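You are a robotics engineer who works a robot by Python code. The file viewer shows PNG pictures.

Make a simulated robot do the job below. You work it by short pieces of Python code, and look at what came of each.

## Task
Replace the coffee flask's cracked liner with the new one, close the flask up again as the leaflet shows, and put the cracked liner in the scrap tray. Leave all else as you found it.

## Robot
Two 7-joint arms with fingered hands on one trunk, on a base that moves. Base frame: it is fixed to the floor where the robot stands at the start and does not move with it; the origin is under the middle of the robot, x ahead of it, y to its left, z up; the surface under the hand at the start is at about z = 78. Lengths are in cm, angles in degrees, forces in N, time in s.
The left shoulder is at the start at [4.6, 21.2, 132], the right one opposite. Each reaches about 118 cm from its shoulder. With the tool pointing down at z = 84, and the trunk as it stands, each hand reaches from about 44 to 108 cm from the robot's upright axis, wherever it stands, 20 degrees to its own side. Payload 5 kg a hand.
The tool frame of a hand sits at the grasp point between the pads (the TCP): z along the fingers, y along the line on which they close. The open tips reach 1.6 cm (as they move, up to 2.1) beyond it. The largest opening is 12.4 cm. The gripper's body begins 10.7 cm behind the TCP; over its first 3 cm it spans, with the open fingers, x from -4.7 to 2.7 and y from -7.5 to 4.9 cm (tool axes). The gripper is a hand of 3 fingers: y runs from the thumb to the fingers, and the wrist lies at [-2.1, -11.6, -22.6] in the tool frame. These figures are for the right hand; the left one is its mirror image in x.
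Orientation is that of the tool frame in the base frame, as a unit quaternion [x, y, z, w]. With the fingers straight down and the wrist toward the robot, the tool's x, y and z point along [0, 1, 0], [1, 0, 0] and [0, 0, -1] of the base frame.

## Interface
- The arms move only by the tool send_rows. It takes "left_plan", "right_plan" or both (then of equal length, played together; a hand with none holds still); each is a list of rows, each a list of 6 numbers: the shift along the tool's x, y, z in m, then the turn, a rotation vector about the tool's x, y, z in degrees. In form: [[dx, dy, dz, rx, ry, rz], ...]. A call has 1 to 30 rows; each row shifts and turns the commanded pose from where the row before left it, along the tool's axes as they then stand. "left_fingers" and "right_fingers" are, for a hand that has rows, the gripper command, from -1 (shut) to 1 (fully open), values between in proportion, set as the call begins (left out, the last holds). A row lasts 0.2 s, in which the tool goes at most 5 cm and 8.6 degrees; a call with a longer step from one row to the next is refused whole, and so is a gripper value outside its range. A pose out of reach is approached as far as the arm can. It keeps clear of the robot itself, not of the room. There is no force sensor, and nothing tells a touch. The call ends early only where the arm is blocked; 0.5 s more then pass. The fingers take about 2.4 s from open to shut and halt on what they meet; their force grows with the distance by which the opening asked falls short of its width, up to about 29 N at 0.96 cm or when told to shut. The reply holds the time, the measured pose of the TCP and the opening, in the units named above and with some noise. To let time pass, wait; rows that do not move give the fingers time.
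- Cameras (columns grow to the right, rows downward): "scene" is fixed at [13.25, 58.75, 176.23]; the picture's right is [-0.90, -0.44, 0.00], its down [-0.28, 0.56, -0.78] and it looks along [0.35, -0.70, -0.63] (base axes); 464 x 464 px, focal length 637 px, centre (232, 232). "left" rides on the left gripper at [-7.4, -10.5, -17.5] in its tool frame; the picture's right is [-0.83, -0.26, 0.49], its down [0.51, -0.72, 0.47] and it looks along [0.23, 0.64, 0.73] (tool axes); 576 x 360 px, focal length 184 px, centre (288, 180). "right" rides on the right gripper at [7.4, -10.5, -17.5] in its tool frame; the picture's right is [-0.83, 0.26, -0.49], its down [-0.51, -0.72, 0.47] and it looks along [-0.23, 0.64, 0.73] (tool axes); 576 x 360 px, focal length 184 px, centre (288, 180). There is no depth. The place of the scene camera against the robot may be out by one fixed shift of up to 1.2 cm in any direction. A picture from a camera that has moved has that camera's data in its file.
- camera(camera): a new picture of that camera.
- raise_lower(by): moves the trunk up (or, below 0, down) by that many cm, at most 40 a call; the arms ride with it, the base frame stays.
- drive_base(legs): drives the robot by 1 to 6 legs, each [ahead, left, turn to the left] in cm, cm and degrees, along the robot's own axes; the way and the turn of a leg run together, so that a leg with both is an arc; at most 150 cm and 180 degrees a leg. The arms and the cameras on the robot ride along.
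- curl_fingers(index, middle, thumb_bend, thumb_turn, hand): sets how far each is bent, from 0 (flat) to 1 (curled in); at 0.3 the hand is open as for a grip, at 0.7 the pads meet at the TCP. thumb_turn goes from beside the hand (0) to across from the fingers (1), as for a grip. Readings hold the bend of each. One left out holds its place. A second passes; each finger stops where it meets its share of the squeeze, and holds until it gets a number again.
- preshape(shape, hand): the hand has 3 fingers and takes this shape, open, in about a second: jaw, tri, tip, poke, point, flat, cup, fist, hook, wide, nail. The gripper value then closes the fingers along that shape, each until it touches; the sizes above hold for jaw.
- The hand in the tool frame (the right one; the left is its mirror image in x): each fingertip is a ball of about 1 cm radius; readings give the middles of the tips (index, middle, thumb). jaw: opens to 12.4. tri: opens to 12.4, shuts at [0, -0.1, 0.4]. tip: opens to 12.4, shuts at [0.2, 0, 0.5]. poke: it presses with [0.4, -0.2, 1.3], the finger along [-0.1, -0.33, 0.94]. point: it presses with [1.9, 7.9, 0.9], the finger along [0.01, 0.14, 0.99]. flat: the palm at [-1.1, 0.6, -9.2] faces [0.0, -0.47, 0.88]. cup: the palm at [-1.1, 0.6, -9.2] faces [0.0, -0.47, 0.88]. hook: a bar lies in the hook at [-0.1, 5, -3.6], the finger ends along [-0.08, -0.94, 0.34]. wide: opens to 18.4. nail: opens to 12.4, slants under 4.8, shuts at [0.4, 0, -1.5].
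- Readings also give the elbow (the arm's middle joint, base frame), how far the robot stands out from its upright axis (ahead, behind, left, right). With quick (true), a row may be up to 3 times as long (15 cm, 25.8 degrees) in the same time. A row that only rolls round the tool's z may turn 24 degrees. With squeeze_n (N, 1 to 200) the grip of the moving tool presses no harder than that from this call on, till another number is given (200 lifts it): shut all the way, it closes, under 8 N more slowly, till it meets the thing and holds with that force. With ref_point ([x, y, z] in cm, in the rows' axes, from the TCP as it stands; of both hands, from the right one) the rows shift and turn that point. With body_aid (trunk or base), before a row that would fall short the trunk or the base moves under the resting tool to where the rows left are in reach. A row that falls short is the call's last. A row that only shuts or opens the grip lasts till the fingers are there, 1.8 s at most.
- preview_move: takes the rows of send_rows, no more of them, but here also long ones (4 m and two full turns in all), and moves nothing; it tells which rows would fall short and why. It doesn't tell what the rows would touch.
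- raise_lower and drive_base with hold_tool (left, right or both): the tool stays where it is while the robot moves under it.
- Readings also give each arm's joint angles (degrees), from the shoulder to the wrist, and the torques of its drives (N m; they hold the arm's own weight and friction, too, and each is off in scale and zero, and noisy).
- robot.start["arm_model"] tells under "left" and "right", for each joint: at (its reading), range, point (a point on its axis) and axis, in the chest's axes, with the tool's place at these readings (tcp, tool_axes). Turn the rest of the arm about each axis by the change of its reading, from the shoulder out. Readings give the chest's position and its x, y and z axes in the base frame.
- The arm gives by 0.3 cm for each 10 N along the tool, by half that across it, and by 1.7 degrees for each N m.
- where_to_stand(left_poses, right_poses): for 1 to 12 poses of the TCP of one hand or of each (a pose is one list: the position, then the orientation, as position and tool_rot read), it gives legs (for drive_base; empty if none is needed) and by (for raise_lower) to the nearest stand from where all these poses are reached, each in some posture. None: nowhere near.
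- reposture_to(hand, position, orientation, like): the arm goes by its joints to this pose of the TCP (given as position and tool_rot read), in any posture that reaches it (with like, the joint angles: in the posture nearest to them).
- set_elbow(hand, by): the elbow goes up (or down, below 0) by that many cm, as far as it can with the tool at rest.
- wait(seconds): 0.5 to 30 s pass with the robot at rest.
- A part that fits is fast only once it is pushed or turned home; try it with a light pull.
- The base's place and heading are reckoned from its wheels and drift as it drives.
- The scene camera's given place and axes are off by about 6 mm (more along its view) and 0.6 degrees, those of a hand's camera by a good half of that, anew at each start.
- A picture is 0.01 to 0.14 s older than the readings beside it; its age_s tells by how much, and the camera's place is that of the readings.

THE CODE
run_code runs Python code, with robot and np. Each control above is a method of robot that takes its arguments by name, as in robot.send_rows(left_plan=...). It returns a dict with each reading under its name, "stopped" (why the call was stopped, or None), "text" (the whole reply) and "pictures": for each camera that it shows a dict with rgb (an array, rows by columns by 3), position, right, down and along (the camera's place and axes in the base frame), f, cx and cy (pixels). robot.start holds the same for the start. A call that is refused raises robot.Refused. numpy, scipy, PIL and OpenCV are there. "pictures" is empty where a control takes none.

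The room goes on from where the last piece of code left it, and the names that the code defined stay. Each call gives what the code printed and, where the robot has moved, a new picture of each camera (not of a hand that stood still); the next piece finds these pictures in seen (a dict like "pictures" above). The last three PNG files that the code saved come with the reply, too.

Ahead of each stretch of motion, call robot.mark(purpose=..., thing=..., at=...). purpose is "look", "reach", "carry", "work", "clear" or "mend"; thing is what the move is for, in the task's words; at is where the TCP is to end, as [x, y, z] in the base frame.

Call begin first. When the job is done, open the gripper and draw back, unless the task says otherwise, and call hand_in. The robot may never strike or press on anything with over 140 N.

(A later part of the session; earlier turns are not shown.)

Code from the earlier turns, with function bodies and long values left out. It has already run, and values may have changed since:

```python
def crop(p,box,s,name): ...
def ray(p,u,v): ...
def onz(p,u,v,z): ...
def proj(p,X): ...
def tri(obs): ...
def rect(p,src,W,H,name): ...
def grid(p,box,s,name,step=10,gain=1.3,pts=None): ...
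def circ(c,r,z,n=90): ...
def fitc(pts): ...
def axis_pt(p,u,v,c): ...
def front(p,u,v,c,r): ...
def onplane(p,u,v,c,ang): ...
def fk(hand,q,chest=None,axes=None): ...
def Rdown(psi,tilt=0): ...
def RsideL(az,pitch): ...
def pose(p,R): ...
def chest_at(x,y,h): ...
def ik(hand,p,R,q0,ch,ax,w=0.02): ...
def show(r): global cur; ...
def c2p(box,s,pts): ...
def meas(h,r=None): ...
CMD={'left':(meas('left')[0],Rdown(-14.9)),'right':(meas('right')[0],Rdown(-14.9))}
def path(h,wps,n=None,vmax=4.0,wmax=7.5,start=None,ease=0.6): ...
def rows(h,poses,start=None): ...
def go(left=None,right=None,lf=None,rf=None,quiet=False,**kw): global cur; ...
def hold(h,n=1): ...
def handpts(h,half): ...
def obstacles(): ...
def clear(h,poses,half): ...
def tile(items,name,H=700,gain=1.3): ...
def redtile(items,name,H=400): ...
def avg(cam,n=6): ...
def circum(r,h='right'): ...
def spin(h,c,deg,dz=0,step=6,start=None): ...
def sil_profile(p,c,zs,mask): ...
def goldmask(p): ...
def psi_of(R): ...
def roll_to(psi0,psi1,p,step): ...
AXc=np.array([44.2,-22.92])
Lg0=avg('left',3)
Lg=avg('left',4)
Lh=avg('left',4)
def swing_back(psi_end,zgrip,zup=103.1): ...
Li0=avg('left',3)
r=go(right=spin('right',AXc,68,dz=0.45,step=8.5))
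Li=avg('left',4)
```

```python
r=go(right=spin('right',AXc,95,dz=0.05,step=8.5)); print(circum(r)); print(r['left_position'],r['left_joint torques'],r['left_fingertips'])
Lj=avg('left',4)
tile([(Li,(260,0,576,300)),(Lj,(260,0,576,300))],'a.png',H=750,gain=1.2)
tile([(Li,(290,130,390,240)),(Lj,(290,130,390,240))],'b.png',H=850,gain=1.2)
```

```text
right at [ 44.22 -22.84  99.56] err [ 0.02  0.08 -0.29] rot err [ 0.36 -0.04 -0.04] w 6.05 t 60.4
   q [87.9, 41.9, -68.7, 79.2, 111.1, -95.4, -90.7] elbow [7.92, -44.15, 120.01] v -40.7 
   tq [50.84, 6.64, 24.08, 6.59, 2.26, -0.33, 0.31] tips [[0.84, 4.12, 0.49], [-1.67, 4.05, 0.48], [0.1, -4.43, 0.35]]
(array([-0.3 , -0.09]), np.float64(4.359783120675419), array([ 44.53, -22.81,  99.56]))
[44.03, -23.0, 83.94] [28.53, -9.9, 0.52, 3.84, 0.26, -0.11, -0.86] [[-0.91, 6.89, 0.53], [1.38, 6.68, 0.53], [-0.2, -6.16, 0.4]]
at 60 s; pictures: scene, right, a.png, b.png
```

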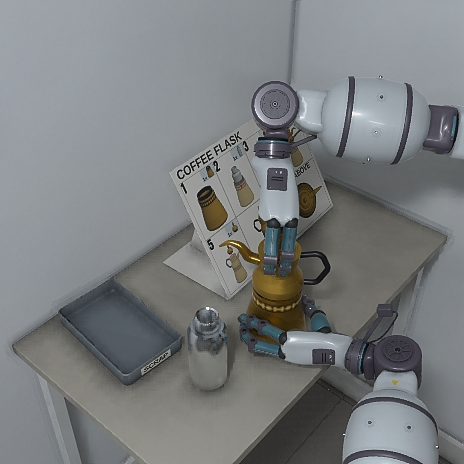

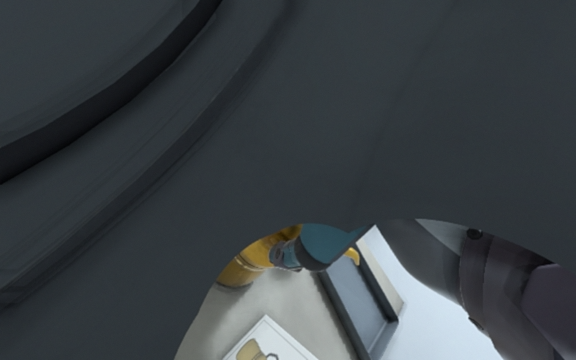

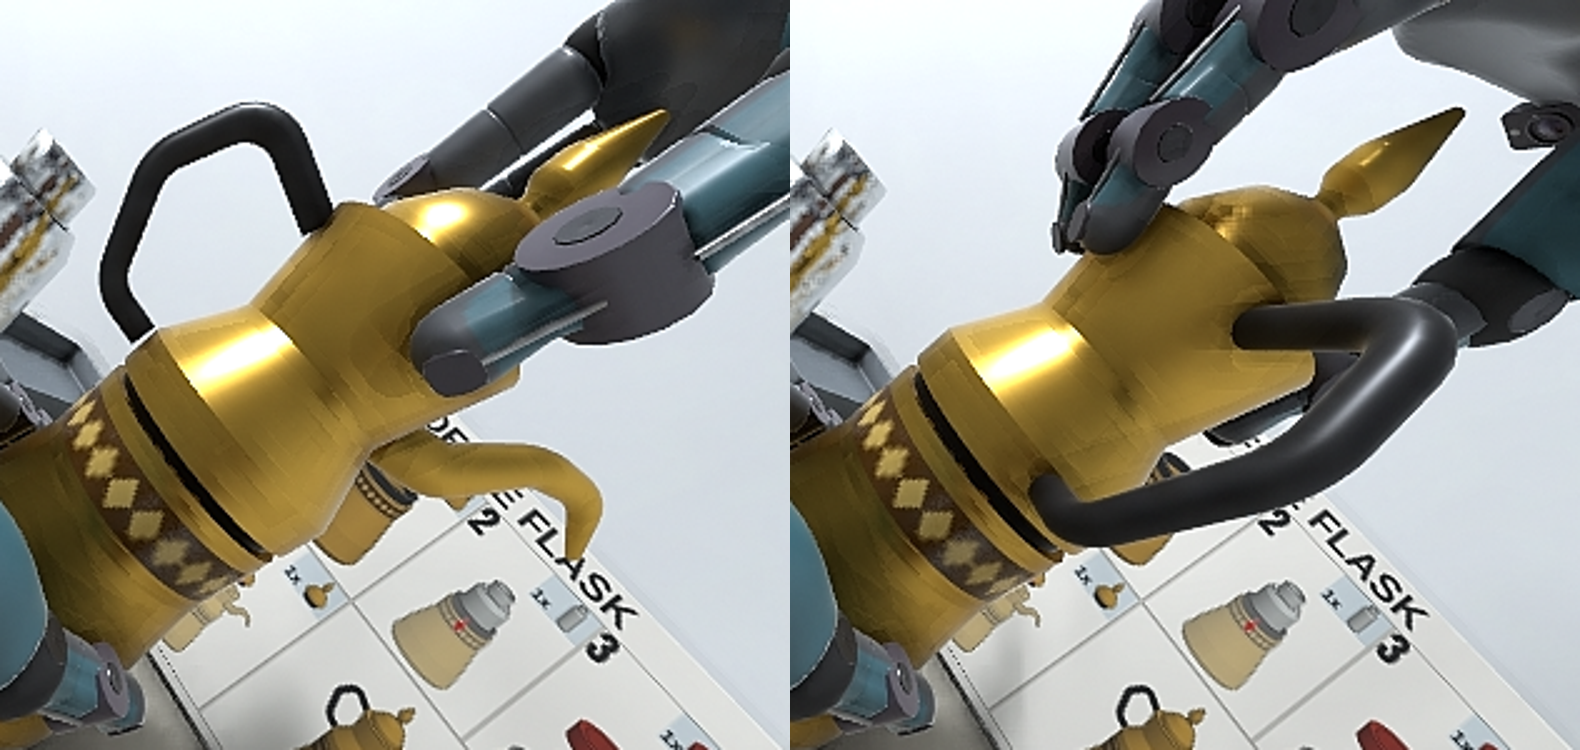

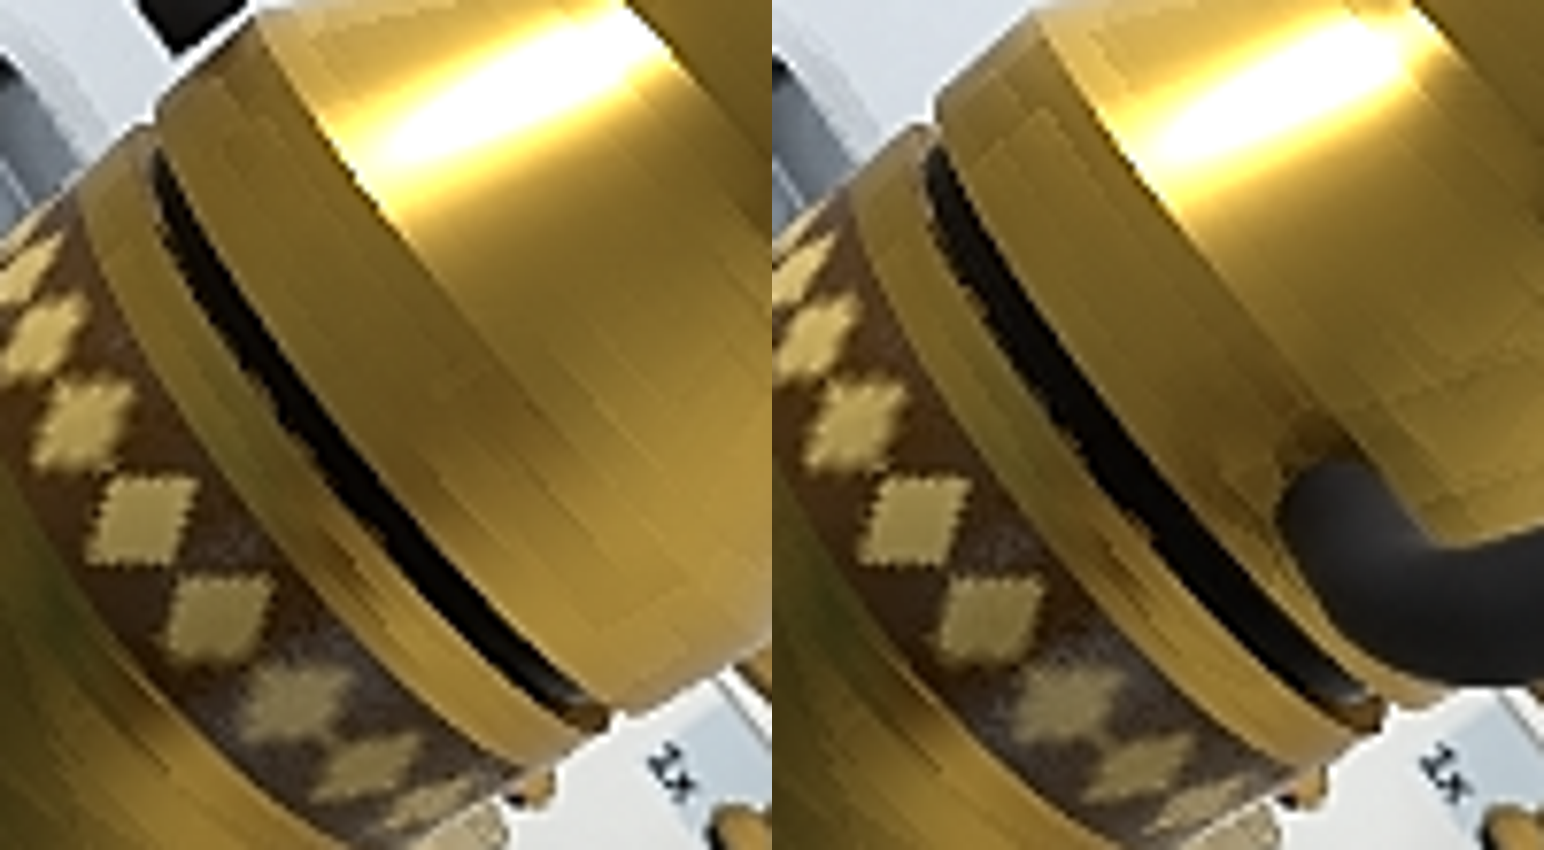

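```python
robot.mark(purpose='reach',thing="flask's top",at=[*map(float,AXc),99.45])
r=go(right=swing_back(-50,99.45,zup=103.2),rf=0.62)
r=go(right=hold('right'),rf=-1); print(circum(r))
robot.mark(purpose='work',thing="flask's top",at=[*map(float,AXc),99.9])
Lk0=avg('left',3)
r=go(right=spin('right',AXc,68,dz=0.45,step=8.5)); print(circum(r)); print(r['left_position'],r['left_joint torques'],r['left_fingertips'])
Lk=avg('left',4)
tile([(Lk0,(260,0,576,300)),(Lk,(260,0,576,300))],'a.png',H=750,gain=1.2)
tile([(Lk0,(290,130,390,240)),(Lk,(290,130,390,240))],'b.png',H=850,gain=1.2)
```

```text
right at [ 44.16 -22.92  99.33] err [-0.04  0.   -0.12] rot err [0.18 0.19 0.13] w 10.09 t 65.9
   q [83.7, 47.3, -71.9, 114.3, 37.6, -100.0, 93.3] elbow [3.33, -46.23, 118.0] v -43.9 
   tq [37.15, 6.63, 19.45, 6.49, -1.52, -0.18, 0.28] tips [[0.91, 5.91, 0.46], [-1.65, 6.02, 0.49], [-0.04, -6.17, 0.35]]
right at [ 44.16 -22.94  99.31] err [-0.04 -0.02 -0.14] rot err [0.03 0.25 0.24] w 6.17 t 68.3
   q [83.8, 47.3, -72.0, 114.3, 37.5, -100.0, 93.1] elbow [3.33, -46.23, 118.0] v -43.9 
   tq [38.81, 7.63, 20.78, 8.01, -1.31, -0.25, 0.39] tips [[0.76, 4.11, 0.51], [-1.64, 3.99, 0.5], [0.05, -4.52, 0.42]]
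(array([-0.23, -0.15]), np.float64(4.376188664726253), array([ 43.89, -22.97,  99.31]))
right at [ 44.25 -22.86  99.53] err [ 0.05  0.06 -0.37] rot err [-0.09  0.07  0.14] w 6.07 t 70.3
   q [87.1, 59.3, -74.8, 110.7, 66.1, -55.3, 20.8] elbow [-4.62, -51.26, 122.79] v -50.8 
   tq [41.84, 8.4, 28.43, 5.86, -0.32, 2.41, 0.3] tips [[0.82, 4.12, 0.44], [-1.64, 3.99, 0.5], [0.05, -4.52, 0.42]]
(array([-0.19, -0.14]), np.float64(4.382001033567736), array([ 44.17, -23.08,  99.53]))
[43.98, -22.97, 83.95] [29.43, -10.45, 1.15, 4.77, 0.14, -0.04, -0.84] [[-0.91, 6.89, 0.53], [1.38, 6.68, 0.53], [-0.2, -6.16, 0.4]]
at 70 s; pictures: scene, right, a.png, b.png
```

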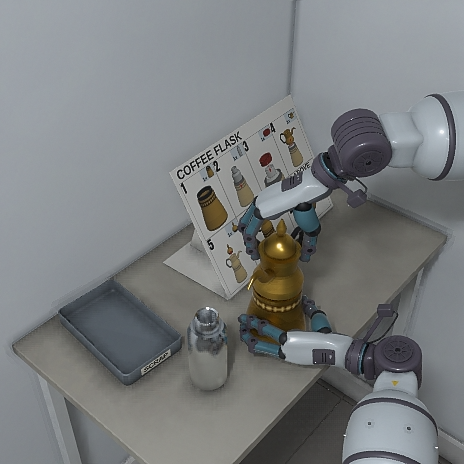

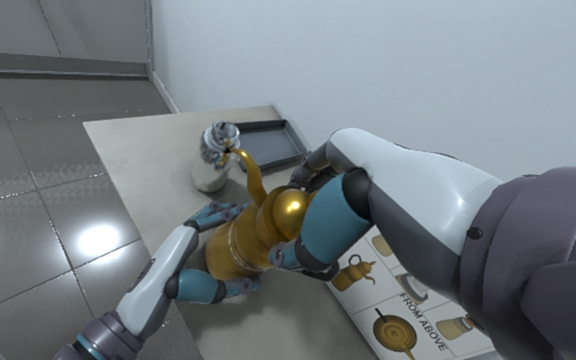

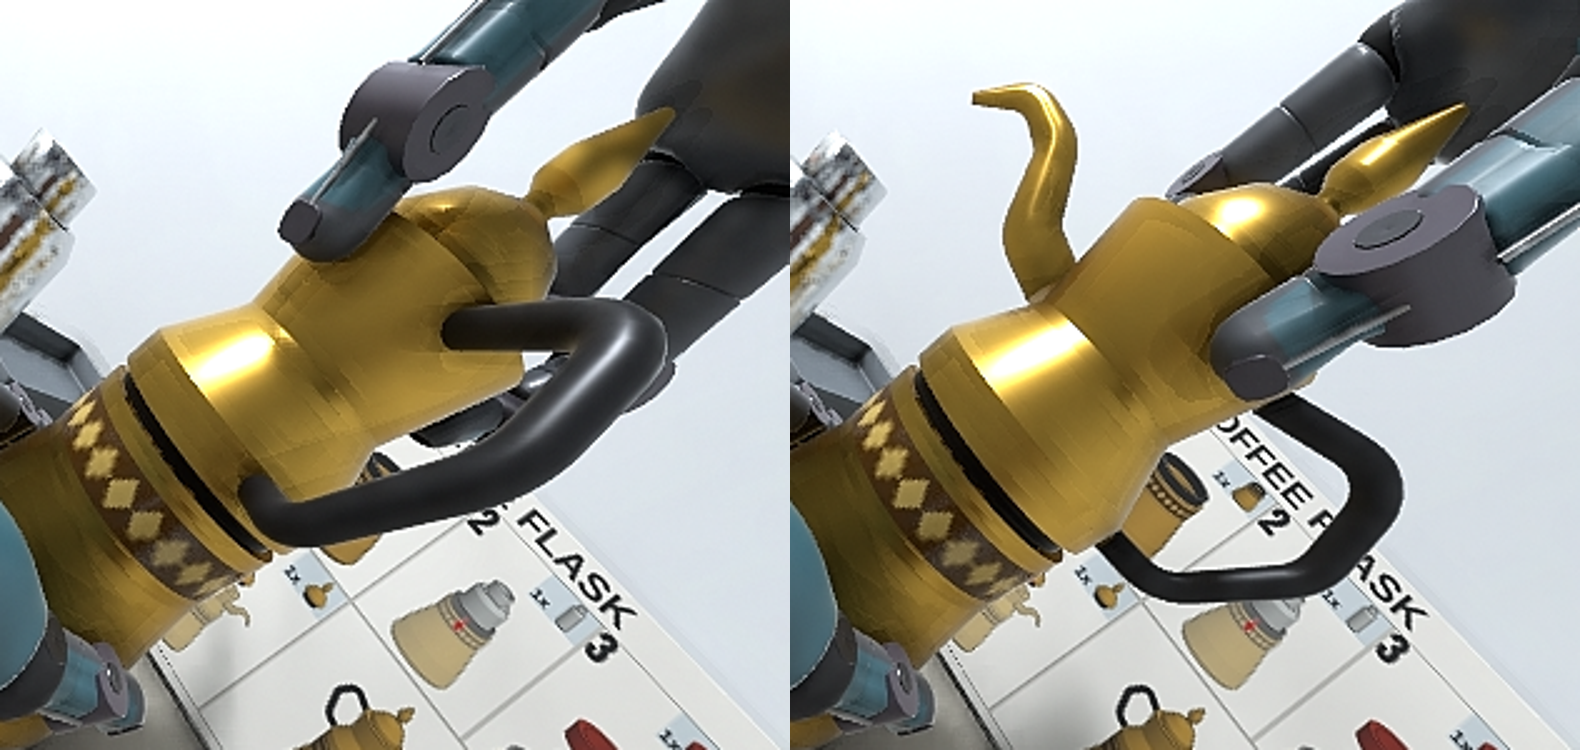

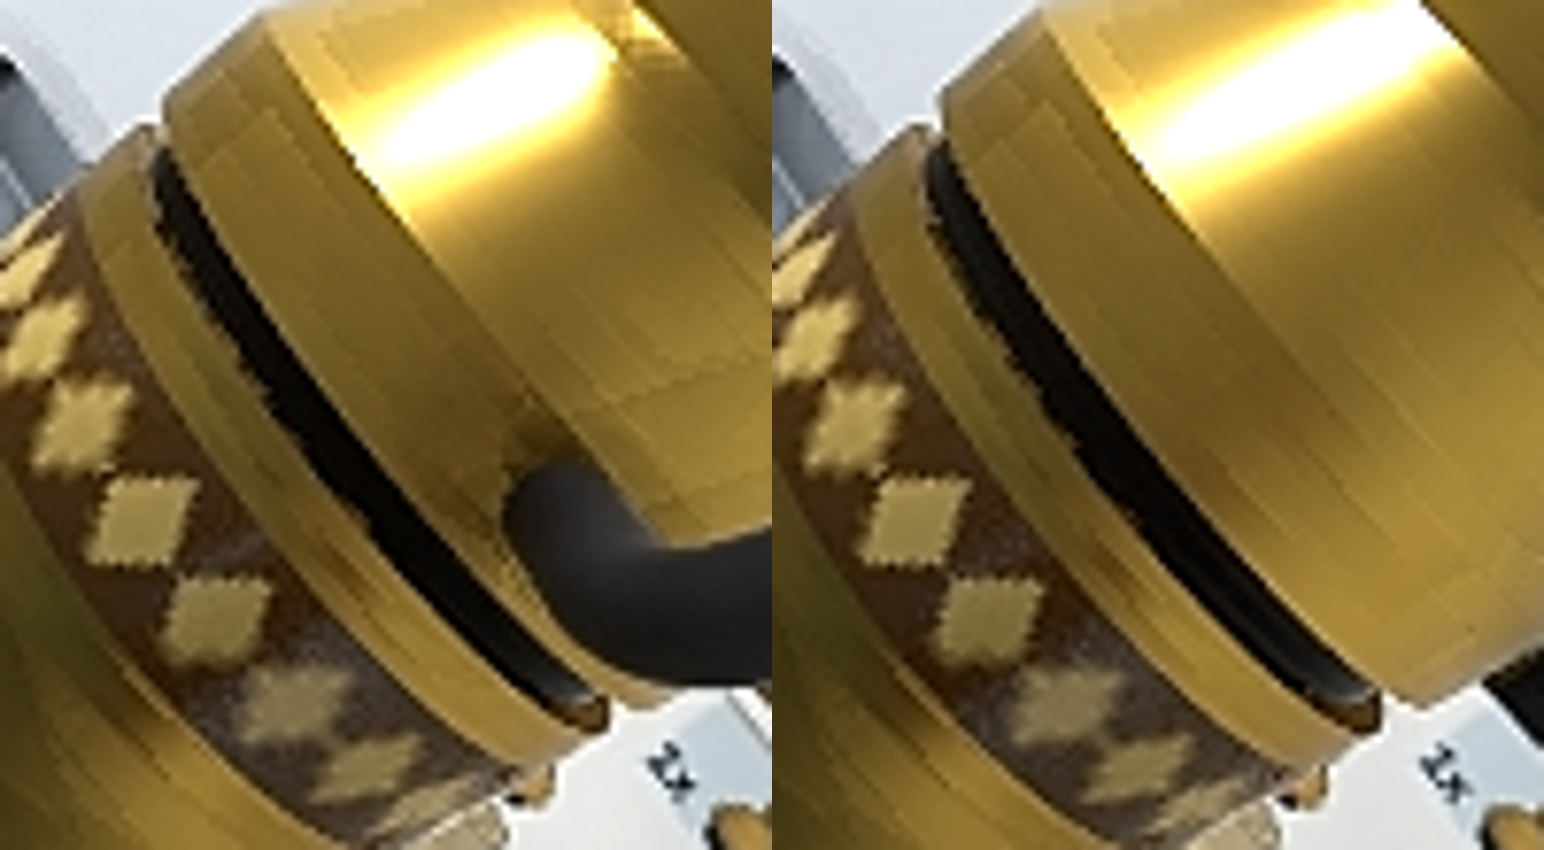

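```python
r=go(right=spin('right',AXc,100,dz=0.1,step=8.5)); print(circum(r)); print(r['left_position'],r['left_joint torques'],r['left_fingertips'],r['stands out'])
Ll=avg('left',4)
tile([(Lk,(260,0,576,300)),(Ll,(260,0,576,300))],'a.png',H=750,gain=1.2)
tile([(Lk,(290,130,390,240)),(Ll,(290,130,390,240))],'b.png',H=850,gain=1.2)
```

```text
right at [ 44.22 -22.89  99.64] err [ 0.02  0.03 -0.36] rot err [ 0.19  0.17 -0.12] w 6.04 t 73.1
   q [90.6, 41.3, -72.5, 78.0, 112.9, -96.9, -95.4] elbow [8.91, -43.74, 121.06] v -40.0 
   tq [50.93, 8.32, 23.78, 5.57, 1.91, -1.15, 0.47] tips [[0.82, 4.12, 0.44], [-1.64, 3.99, 0.5], [0.05, -4.52, 0.42]]
(array([-0.19, -0.14]), np.float64(4.382001033567736), array([ 44.45, -22.93,  99.64]))
[44.0, -23.04, 83.94] [28.92, -9.28, 1.77, 3.92, 0.13, -0.46, -0.77] [[-0.96, 6.9, 0.59], [1.38, 6.68, 0.53], [-0.2, -6.16, 0.4]] [86.2, 26.0, 28.5, 59.1]
at 73 s; pictures: scene, right, a.png, b.png
```

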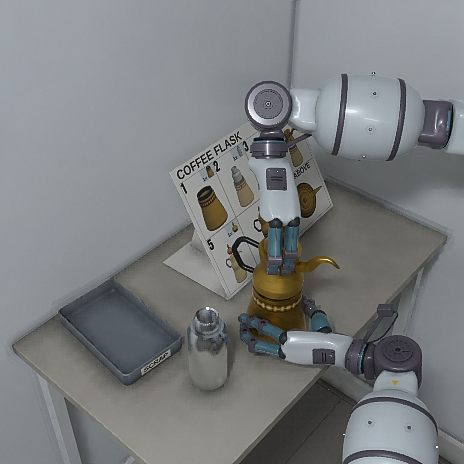

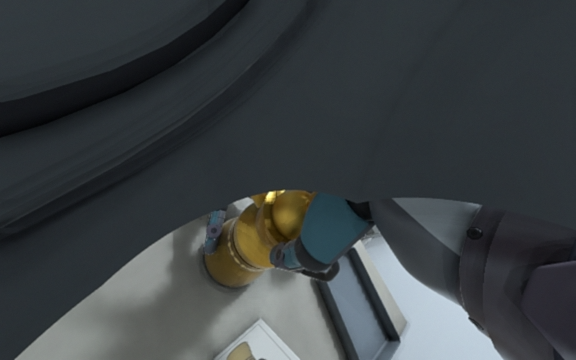

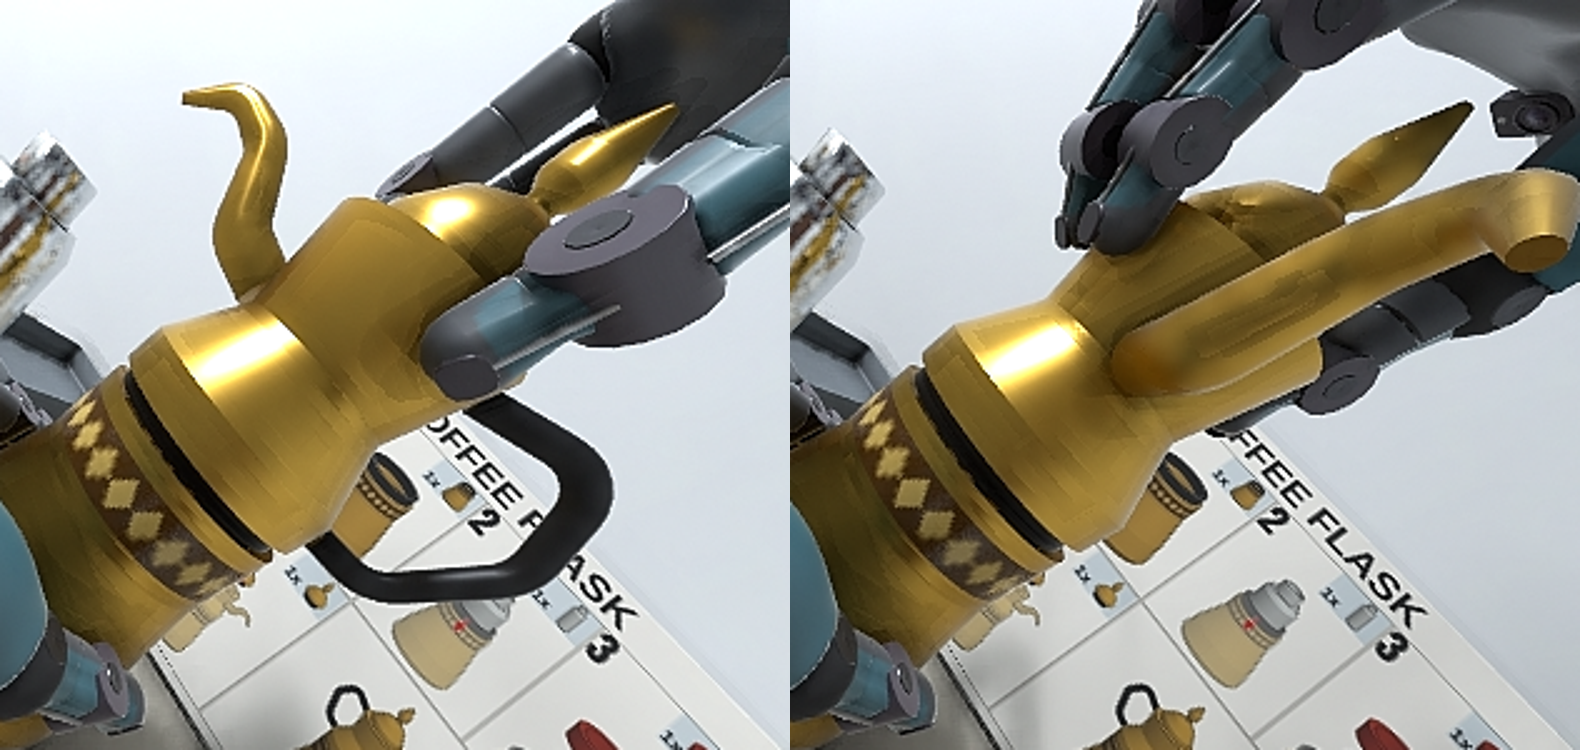

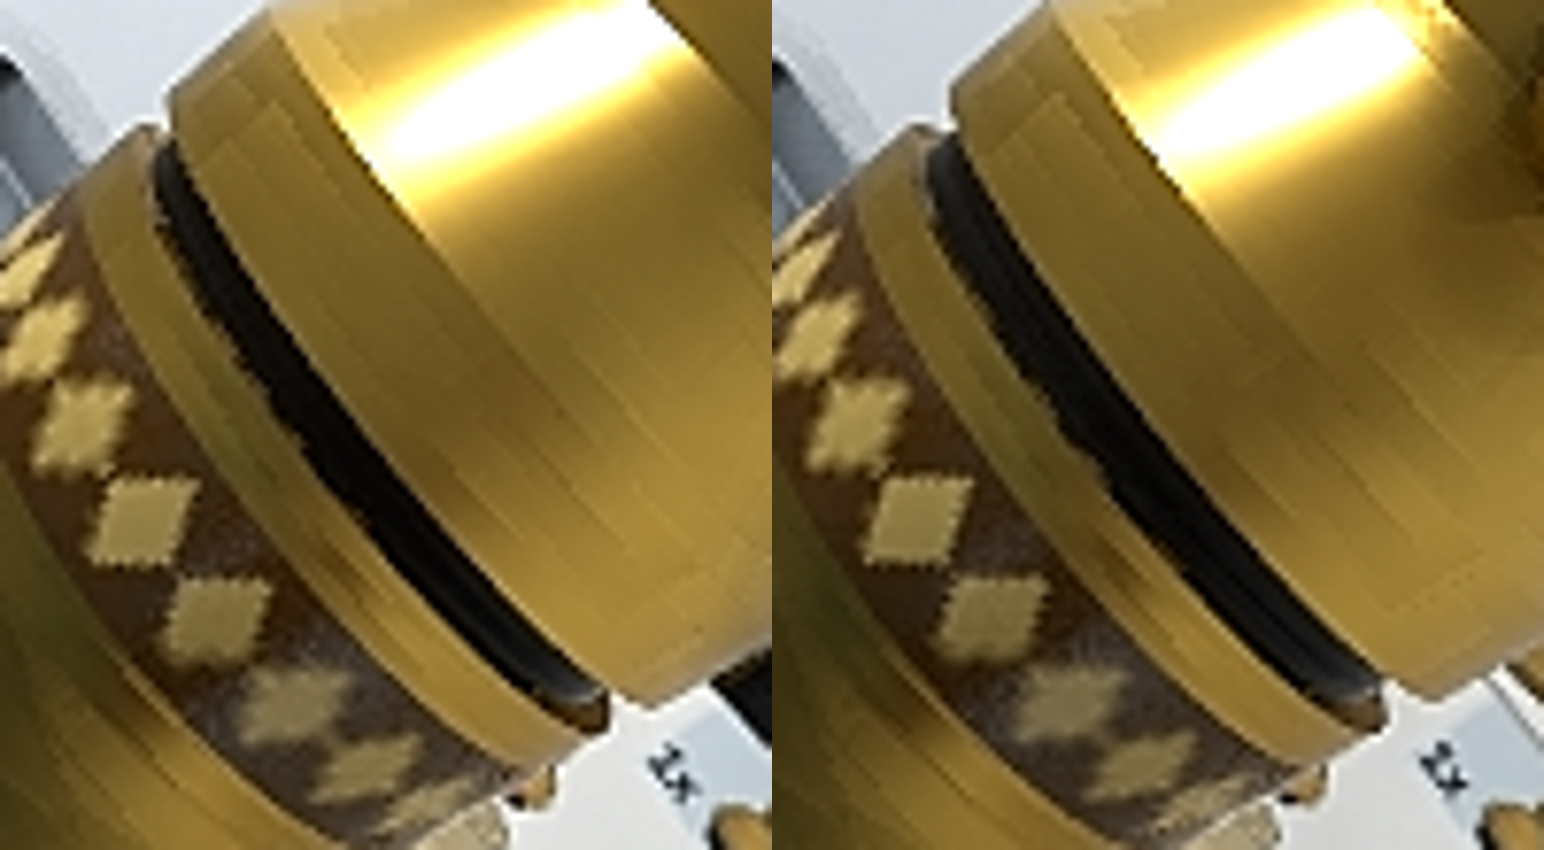

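```python
robot.mark(purpose='reach',thing="flask's top",at=[*map(float,AXc),99.65])
r=go(right=swing_back(-58,99.65,zup=103.4),rf=0.62)
r=go(right=hold('right'),rf=-1); print(circum(r))
robot.mark(purpose='work',thing="flask's top",at=[*map(float,AXc),100.1])
Lm0=avg('left',3)
r=go(right=spin('right',AXc,85,dz=0.45,step=8.5)); print(circum(r)); print(r['left_position'],r['left_joint torques'],r['left_fingertips'],r['stands out'])
Lm=avg('left',4)
tile([(Lm0,(260,0,576,300)),(Lm,(260,0,576,300))],'a.png',H=750,gain=1.2)
tile([(Lm0,(290,130,390,240)),(Lm,(290,130,390,240))],'b.png',H=850,gain=1.2)
```

```text
right at [ 44.09 -22.75  99.65] err [-0.11  0.17  0.  ] rot err [-0.03  0.11  0.05] w 10.17 t 78.9
   q [87.7, 45.8, -76.6, 112.9, 39.9, -104.0, 102.2] elbow [5.18, -45.77, 119.95] v -43.0 
   tq [38.26, 6.84, 19.41, 5.23, -1.5, -0.37, 0.18] tips [[0.84, 6.03, 0.46], [-1.62, 5.95, 0.48], [-0.04, -6.25, 0.48]]
right at [ 44.04 -22.75  99.62] err [-0.16  0.17 -0.03] rot err [-0.06  0.22  0.05] w 6.45 t 80.8
   q [87.7, 45.8, -76.6, 113.0, 39.9, -104.0, 102.2] elbow [5.18, -45.77, 119.95] v -43.0 
   tq [39.13, 6.09, 21.26, 6.06, -1.49, -0.14, 0.4] tips [[0.88, 4.28, 0.46], [-1.66, 4.08, 0.53], [0.02, -4.39, 0.35]]
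(array([-0.06, -0.  ]), np.float64(4.386379257655293), array([ 43.99, -22.78,  99.62]))
right at [ 44.16 -22.97  99.76] err [-0.04 -0.05 -0.34] rot err [-0.12 -0.2  -0.18] w 6.07 t 83.4
   q [91.0, 59.6, -79.6, 108.3, 75.1, -51.4, 8.1] elbow [-4.09, -51.22, 124.46] v -50.6 
   tq [42.98, 8.69, 29.59, 6.36, 0.48, 2.45, 0.41] tips [[0.88, 4.28, 0.46], [-1.65, 3.98, 0.56], [0.13, -4.43, 0.4]]
(array([ 0.11, -0.04]), np.float64(4.389096370018449), array([ 44.07, -22.89,  99.76]))
[44.0, -22.99, 83.96] [29.8, -9.82, 1.0, 4.18, 0.22, 0.12, -0.82] [[-0.96, 6.92, 0.48], [1.38, 6.68, 0.53], [-0.2, -6.16, 0.4]] [78.4, 26.0, 28.5, 69.2]
at 83 s; pictures: scene, right, a.png, b.png
```

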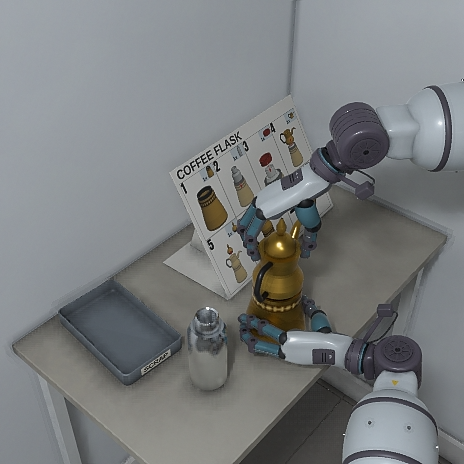

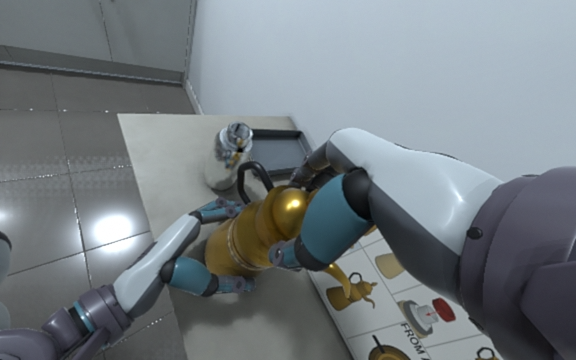

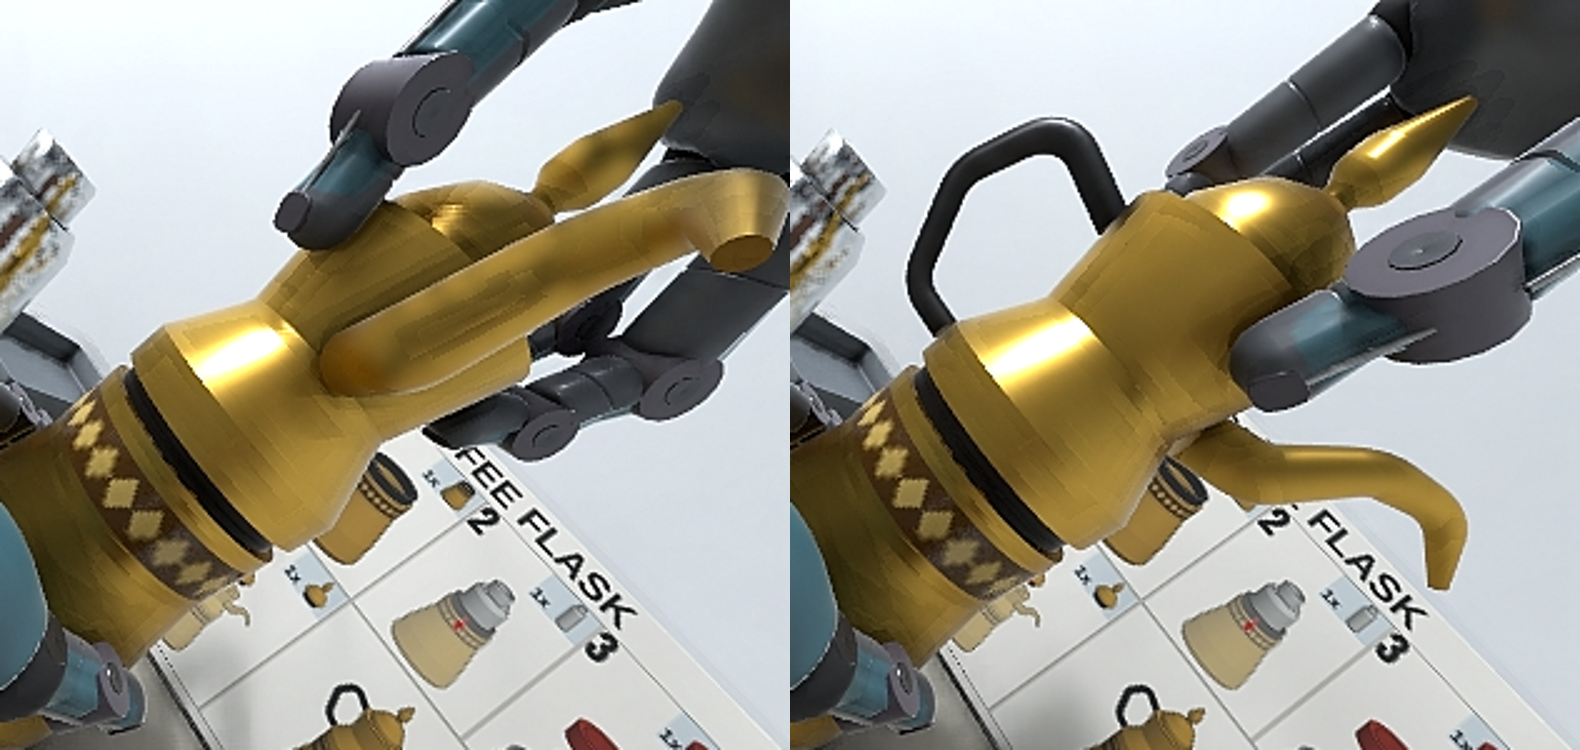

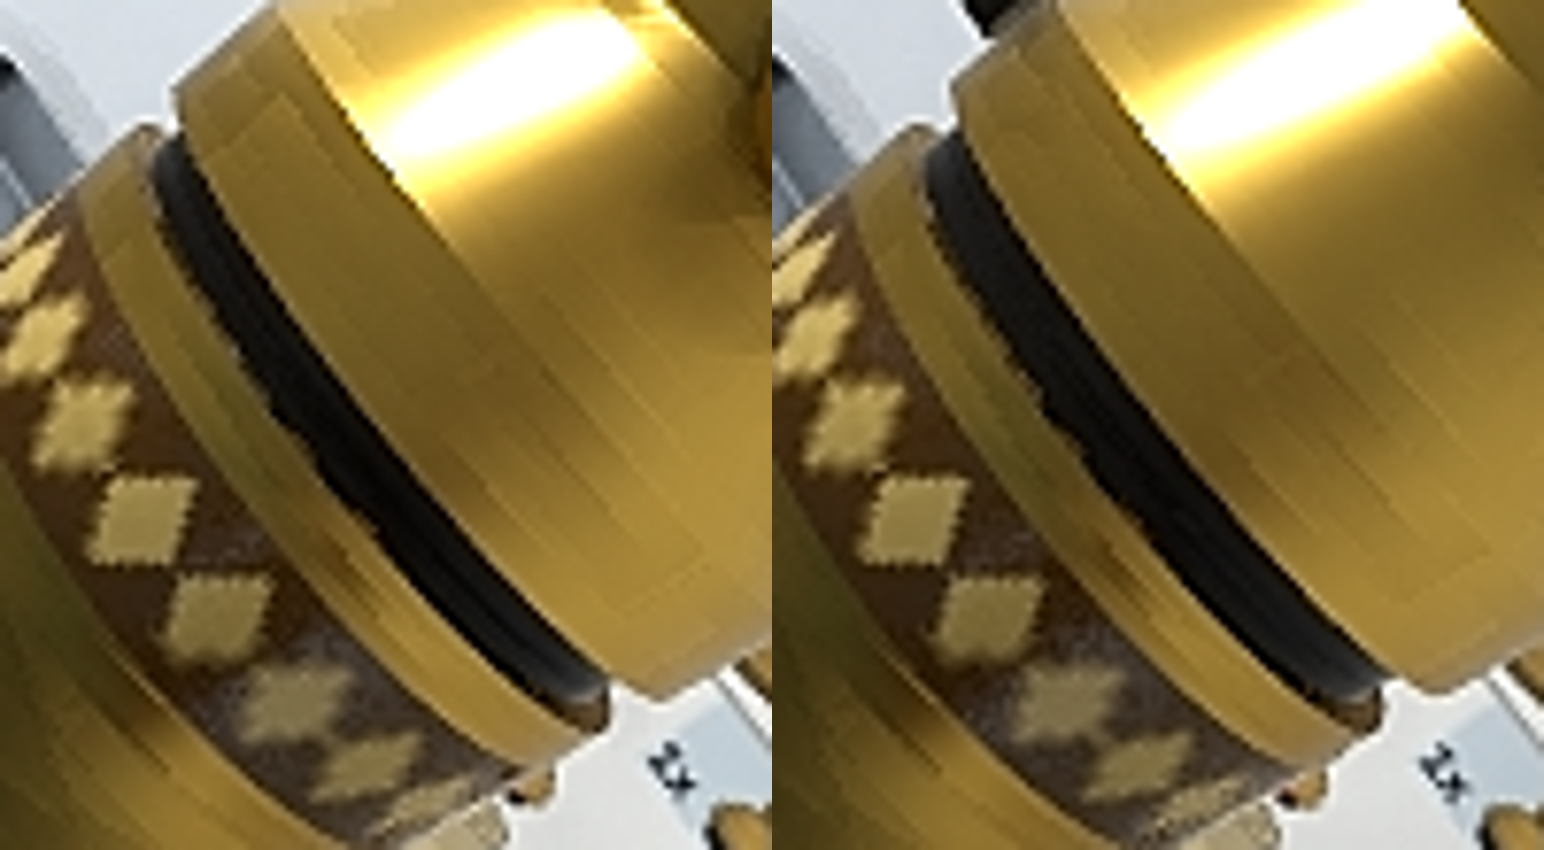

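```python
r=go(right=spin('right',AXc,93,dz=0.1,step=8.5)); print(circum(r)); print(r['left_position'],r['left_joint torques'],r['left_fingertips'],r['stands out'])
Ln=avg('left',4)
tile([(Lm,(260,0,576,300)),(Ln,(260,0,576,300))],'a.png',H=750,gain=1.2)
tile([(Lm,(290,130,390,240)),(Ln,(290,130,390,240))],'b.png',H=850,gain=1.2)
```

```text
right at [ 44.29 -22.93  99.97] err [ 0.09 -0.01 -0.23] rot err [ 0.31 -0.27 -0.09] w 6.04 t 86.0
   q [93.0, 41.4, -76.0, 77.8, 114.8, -96.5, -97.6] elbow [9.29, -43.85, 122.35] v -40.1 
   tq [52.3, 6.29, 24.82, 5.33, 2.23, -1.06, 0.54] tips [[0.88, 4.28, 0.46], [-1.65, 3.98, 0.56], [0.14, -4.45, 0.4]]
(array([ 0.11, -0.05]), np.float64(4.39893610409633), array([ 44.22, -23.03,  99.97]))
[44.02, -23.03, 83.96] [27.14, -8.32, 1.89, 3.35, 0.37, -0.28, -0.83] [[-0.96, 6.92, 0.48], [1.38, 6.68, 0.53], [-0.2, -6.16, 0.4]] [86.4, 26.0, 28.6, 59.0]
at 86 s; pictures: scene, right, a.png, b.png
```

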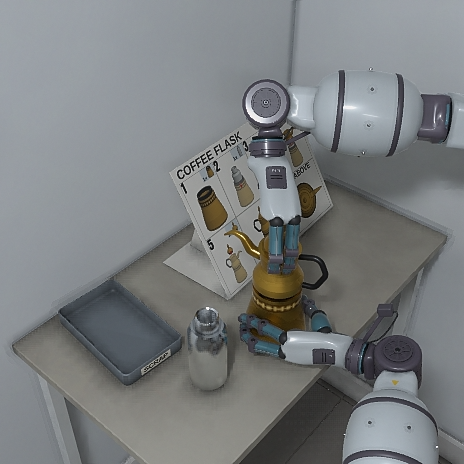

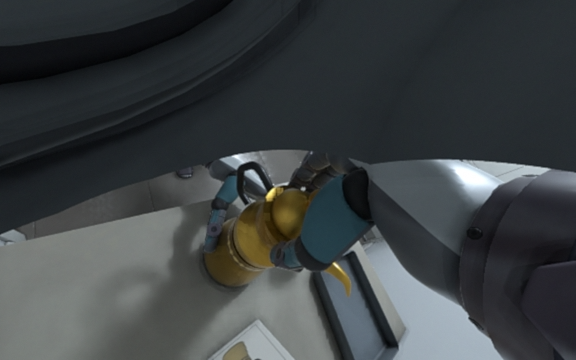

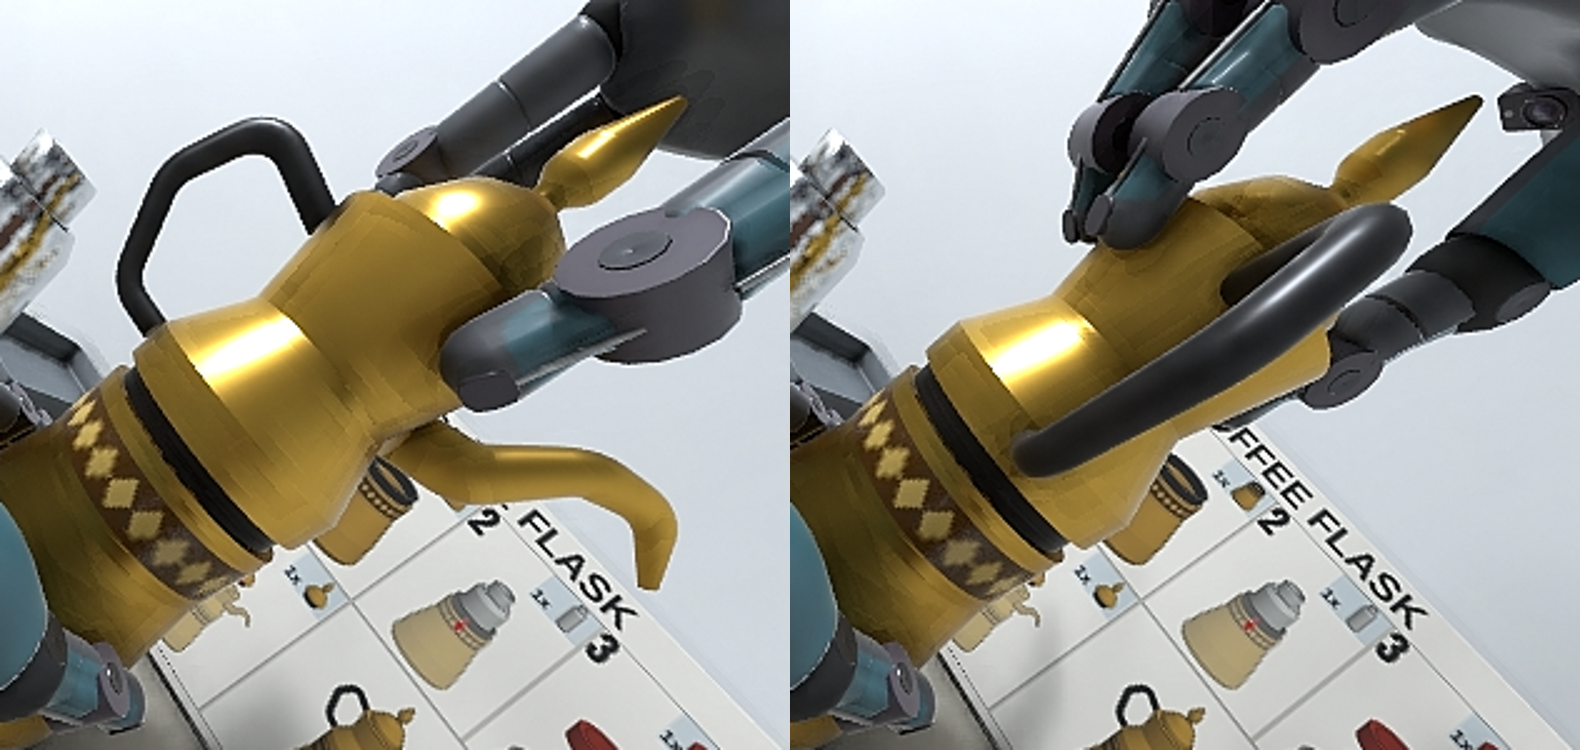

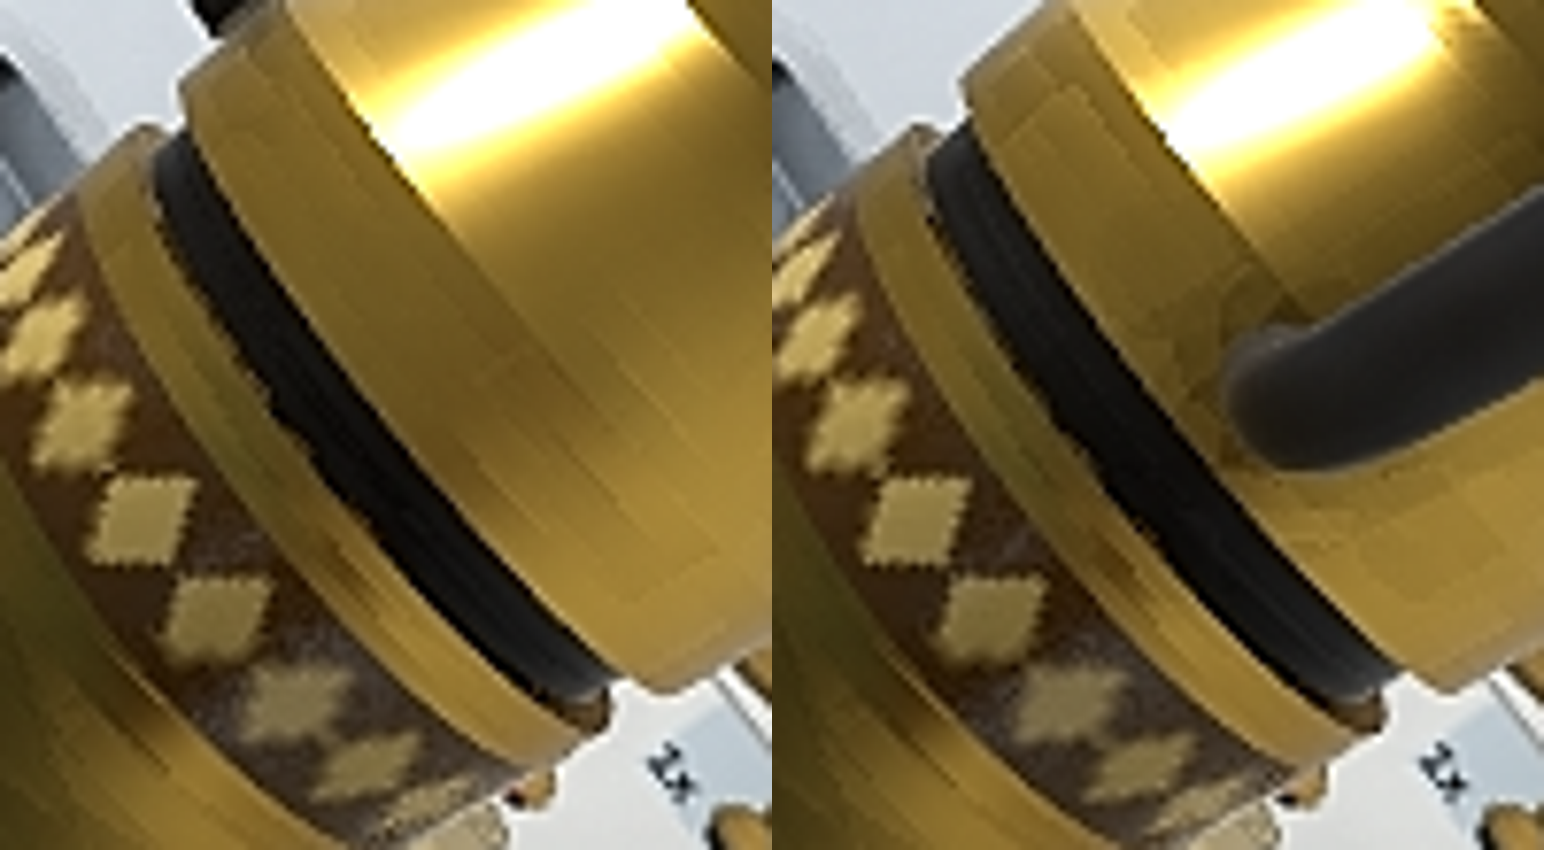

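```python
p,R=CMD['right']
r=go(right=path('right',[(p+[0,0,0.4],R)],n=2)); print(circum(r)); print(r['left_position'],r['left_joint torques'],r['left_fingertips'],r['stands out'])
Lo=avg('left',4)
tile([(Ln,(290,130,390,240)),(Lo,(290,130,390,240))],'b.png',H=850,gain=1.2)
```

```text
right at [ 44.21 -22.95 100.1 ] err [ 0.01 -0.03 -0.5 ] rot err [ 0.03 -0.11 -0.2 ] w 6.05 t 86.8
   q [93.1, 41.5, -76.0, 78.1, 114.6, -96.6, -97.2] elbow [8.99, -43.62, 122.76] v -39.9 
   tq [56.4, 6.31, 27.92, 6.62, 3.14, -1.25, 0.66] tips [[0.88, 4.28, 0.46], [-1.65, 3.98, 0.56], [0.14, -4.45, 0.4]]
(array([ 0.11, -0.05]), np.float64(4.39893610409633), array([ 44.14, -23.05, 100.1 ]))
[43.96, -22.96, 84.09] [26.54, -8.44, 0.82, 3.18, 0.71, -0.24, -0.72] [[-0.96, 6.92, 0.48], [1.38, 6.68, 0.53], [-0.2, -6.16, 0.4]] [86.3, 26.0, 28.5, 59.2]
at 87 s; pictures: scene, b.png
```

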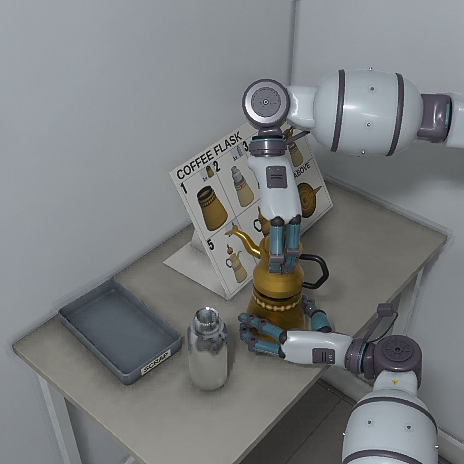

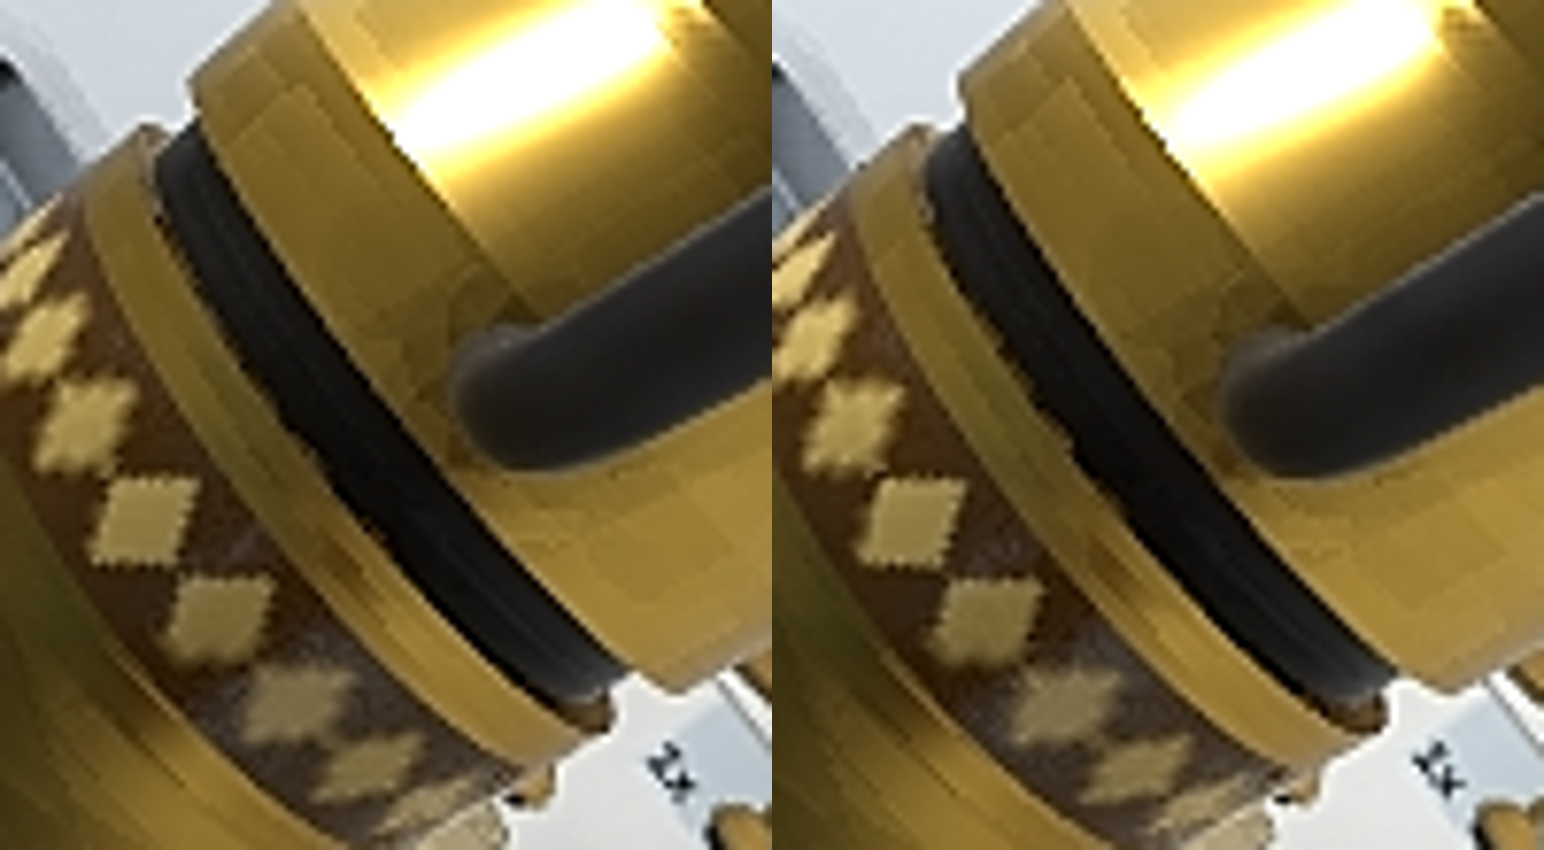

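```python
robot.mark(purpose='reach',thing="flask's top",at=[*map(float,AXc),99.85])
pl=swing_back(-60,99.85,zup=103.6); p,R=CMD['right']
pl[0]=(p-[0,0,0.3],R);pl[1]=(p-[0,0,0.5],R);pl[2]=(p-[0,0,0.5],R)
r=go(right=pl,rf=0.62)
r=go(right=hold('right'),rf=-1); print(circum(r))
robot.mark(purpose='work',thing="flask's top",at=[*map(float,AXc),100.3])
Lp0=avg('left',3)
r=go(right=spin('right',AXc,85,dz=0.45,step=8.5)); print(circum(r)); print(r['left_position'],r['left_joint torques'],r['left_fingertips'],r['stands out'])
Lp=avg('left',4)
tile([(Lp0,(260,0,576,300)),(Lp,(260,0,576,300))],'a.png',H=750,gain=1.2)
tile([(Lp0,(290,130,390,240)),(Lp,(290,130,390,240))],'b.png',H=850,gain=1.2)
```

```text
right at [ 44.09 -22.99 100.05] err [-0.11 -0.07  0.2 ] rot err [ 0.17 -0.19 -0.23] w 10.23 t 91.2
   q [91.3, 46.0, -80.7, 112.6, 42.6, -103.5, 106.3] elbow [5.73, -46.01, 121.93] v -43.0 
   tq [38.64, 5.01, 19.16, 5.01, -1.41, -0.45, 0.3] tips [[0.9, 5.97, 0.48], [-1.57, 5.96, 0.44], [-0.05, -6.18, 0.47]]
right at [ 44.08 -23.   100.02] err [-0.12 -0.08  0.17] rot err [ 0.14 -0.08 -0.2 ] w 6.6 t 93.3
   q [91.3, 46.0, -80.7, 112.6, 42.6, -103.5, 106.2] elbow [5.73, -46.01, 121.93] v -43.0 
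   tq [39.27, 5.56, 20.44, 4.95, -1.8, -0.5, 0.19] tips [[0.72, 4.33, 0.59], [-1.61, 4.1, 0.47], [0.02, -4.51, 0.41]]
(array([-0.02, -0.06]), np.float64(4.451337889750953), array([ 44.03, -22.96, 100.02]))
right at [ 44.25 -23.13 100.04] err [ 0.05 -0.21 -0.26] rot err [-0.18 -0.29 -0.09] w 6.14 t 95.7
   q [94.5, 59.9, -84.0, 108.7, 74.1, -50.0, 11.9] elbow [-3.97, -51.44, 125.84] v -50.8 
   tq [41.68, 6.41, 27.92, 5.87, 0.16, 2.0, 0.52] tips [[0.92, 4.13, 0.55], [-1.59, 3.99, 0.48], [0.02, -4.51, 0.41]]
(array([-0.1 , -0.13]), np.float64(4.381185620285196), array([ 44.17, -23.28, 100.04]))
[44.02, -22.98, 83.99] [28.47, -9.74, 1.36, 4.06, 0.33, -0.04, -0.91] [[-0.94, 6.91, 0.51], [1.38, 6.68, 0.53], [-0.2, -6.16, 0.4]] [78.5, 26.0, 28.5, 69.2]
at 96 s; pictures: scene, right, a.png, b.png
```

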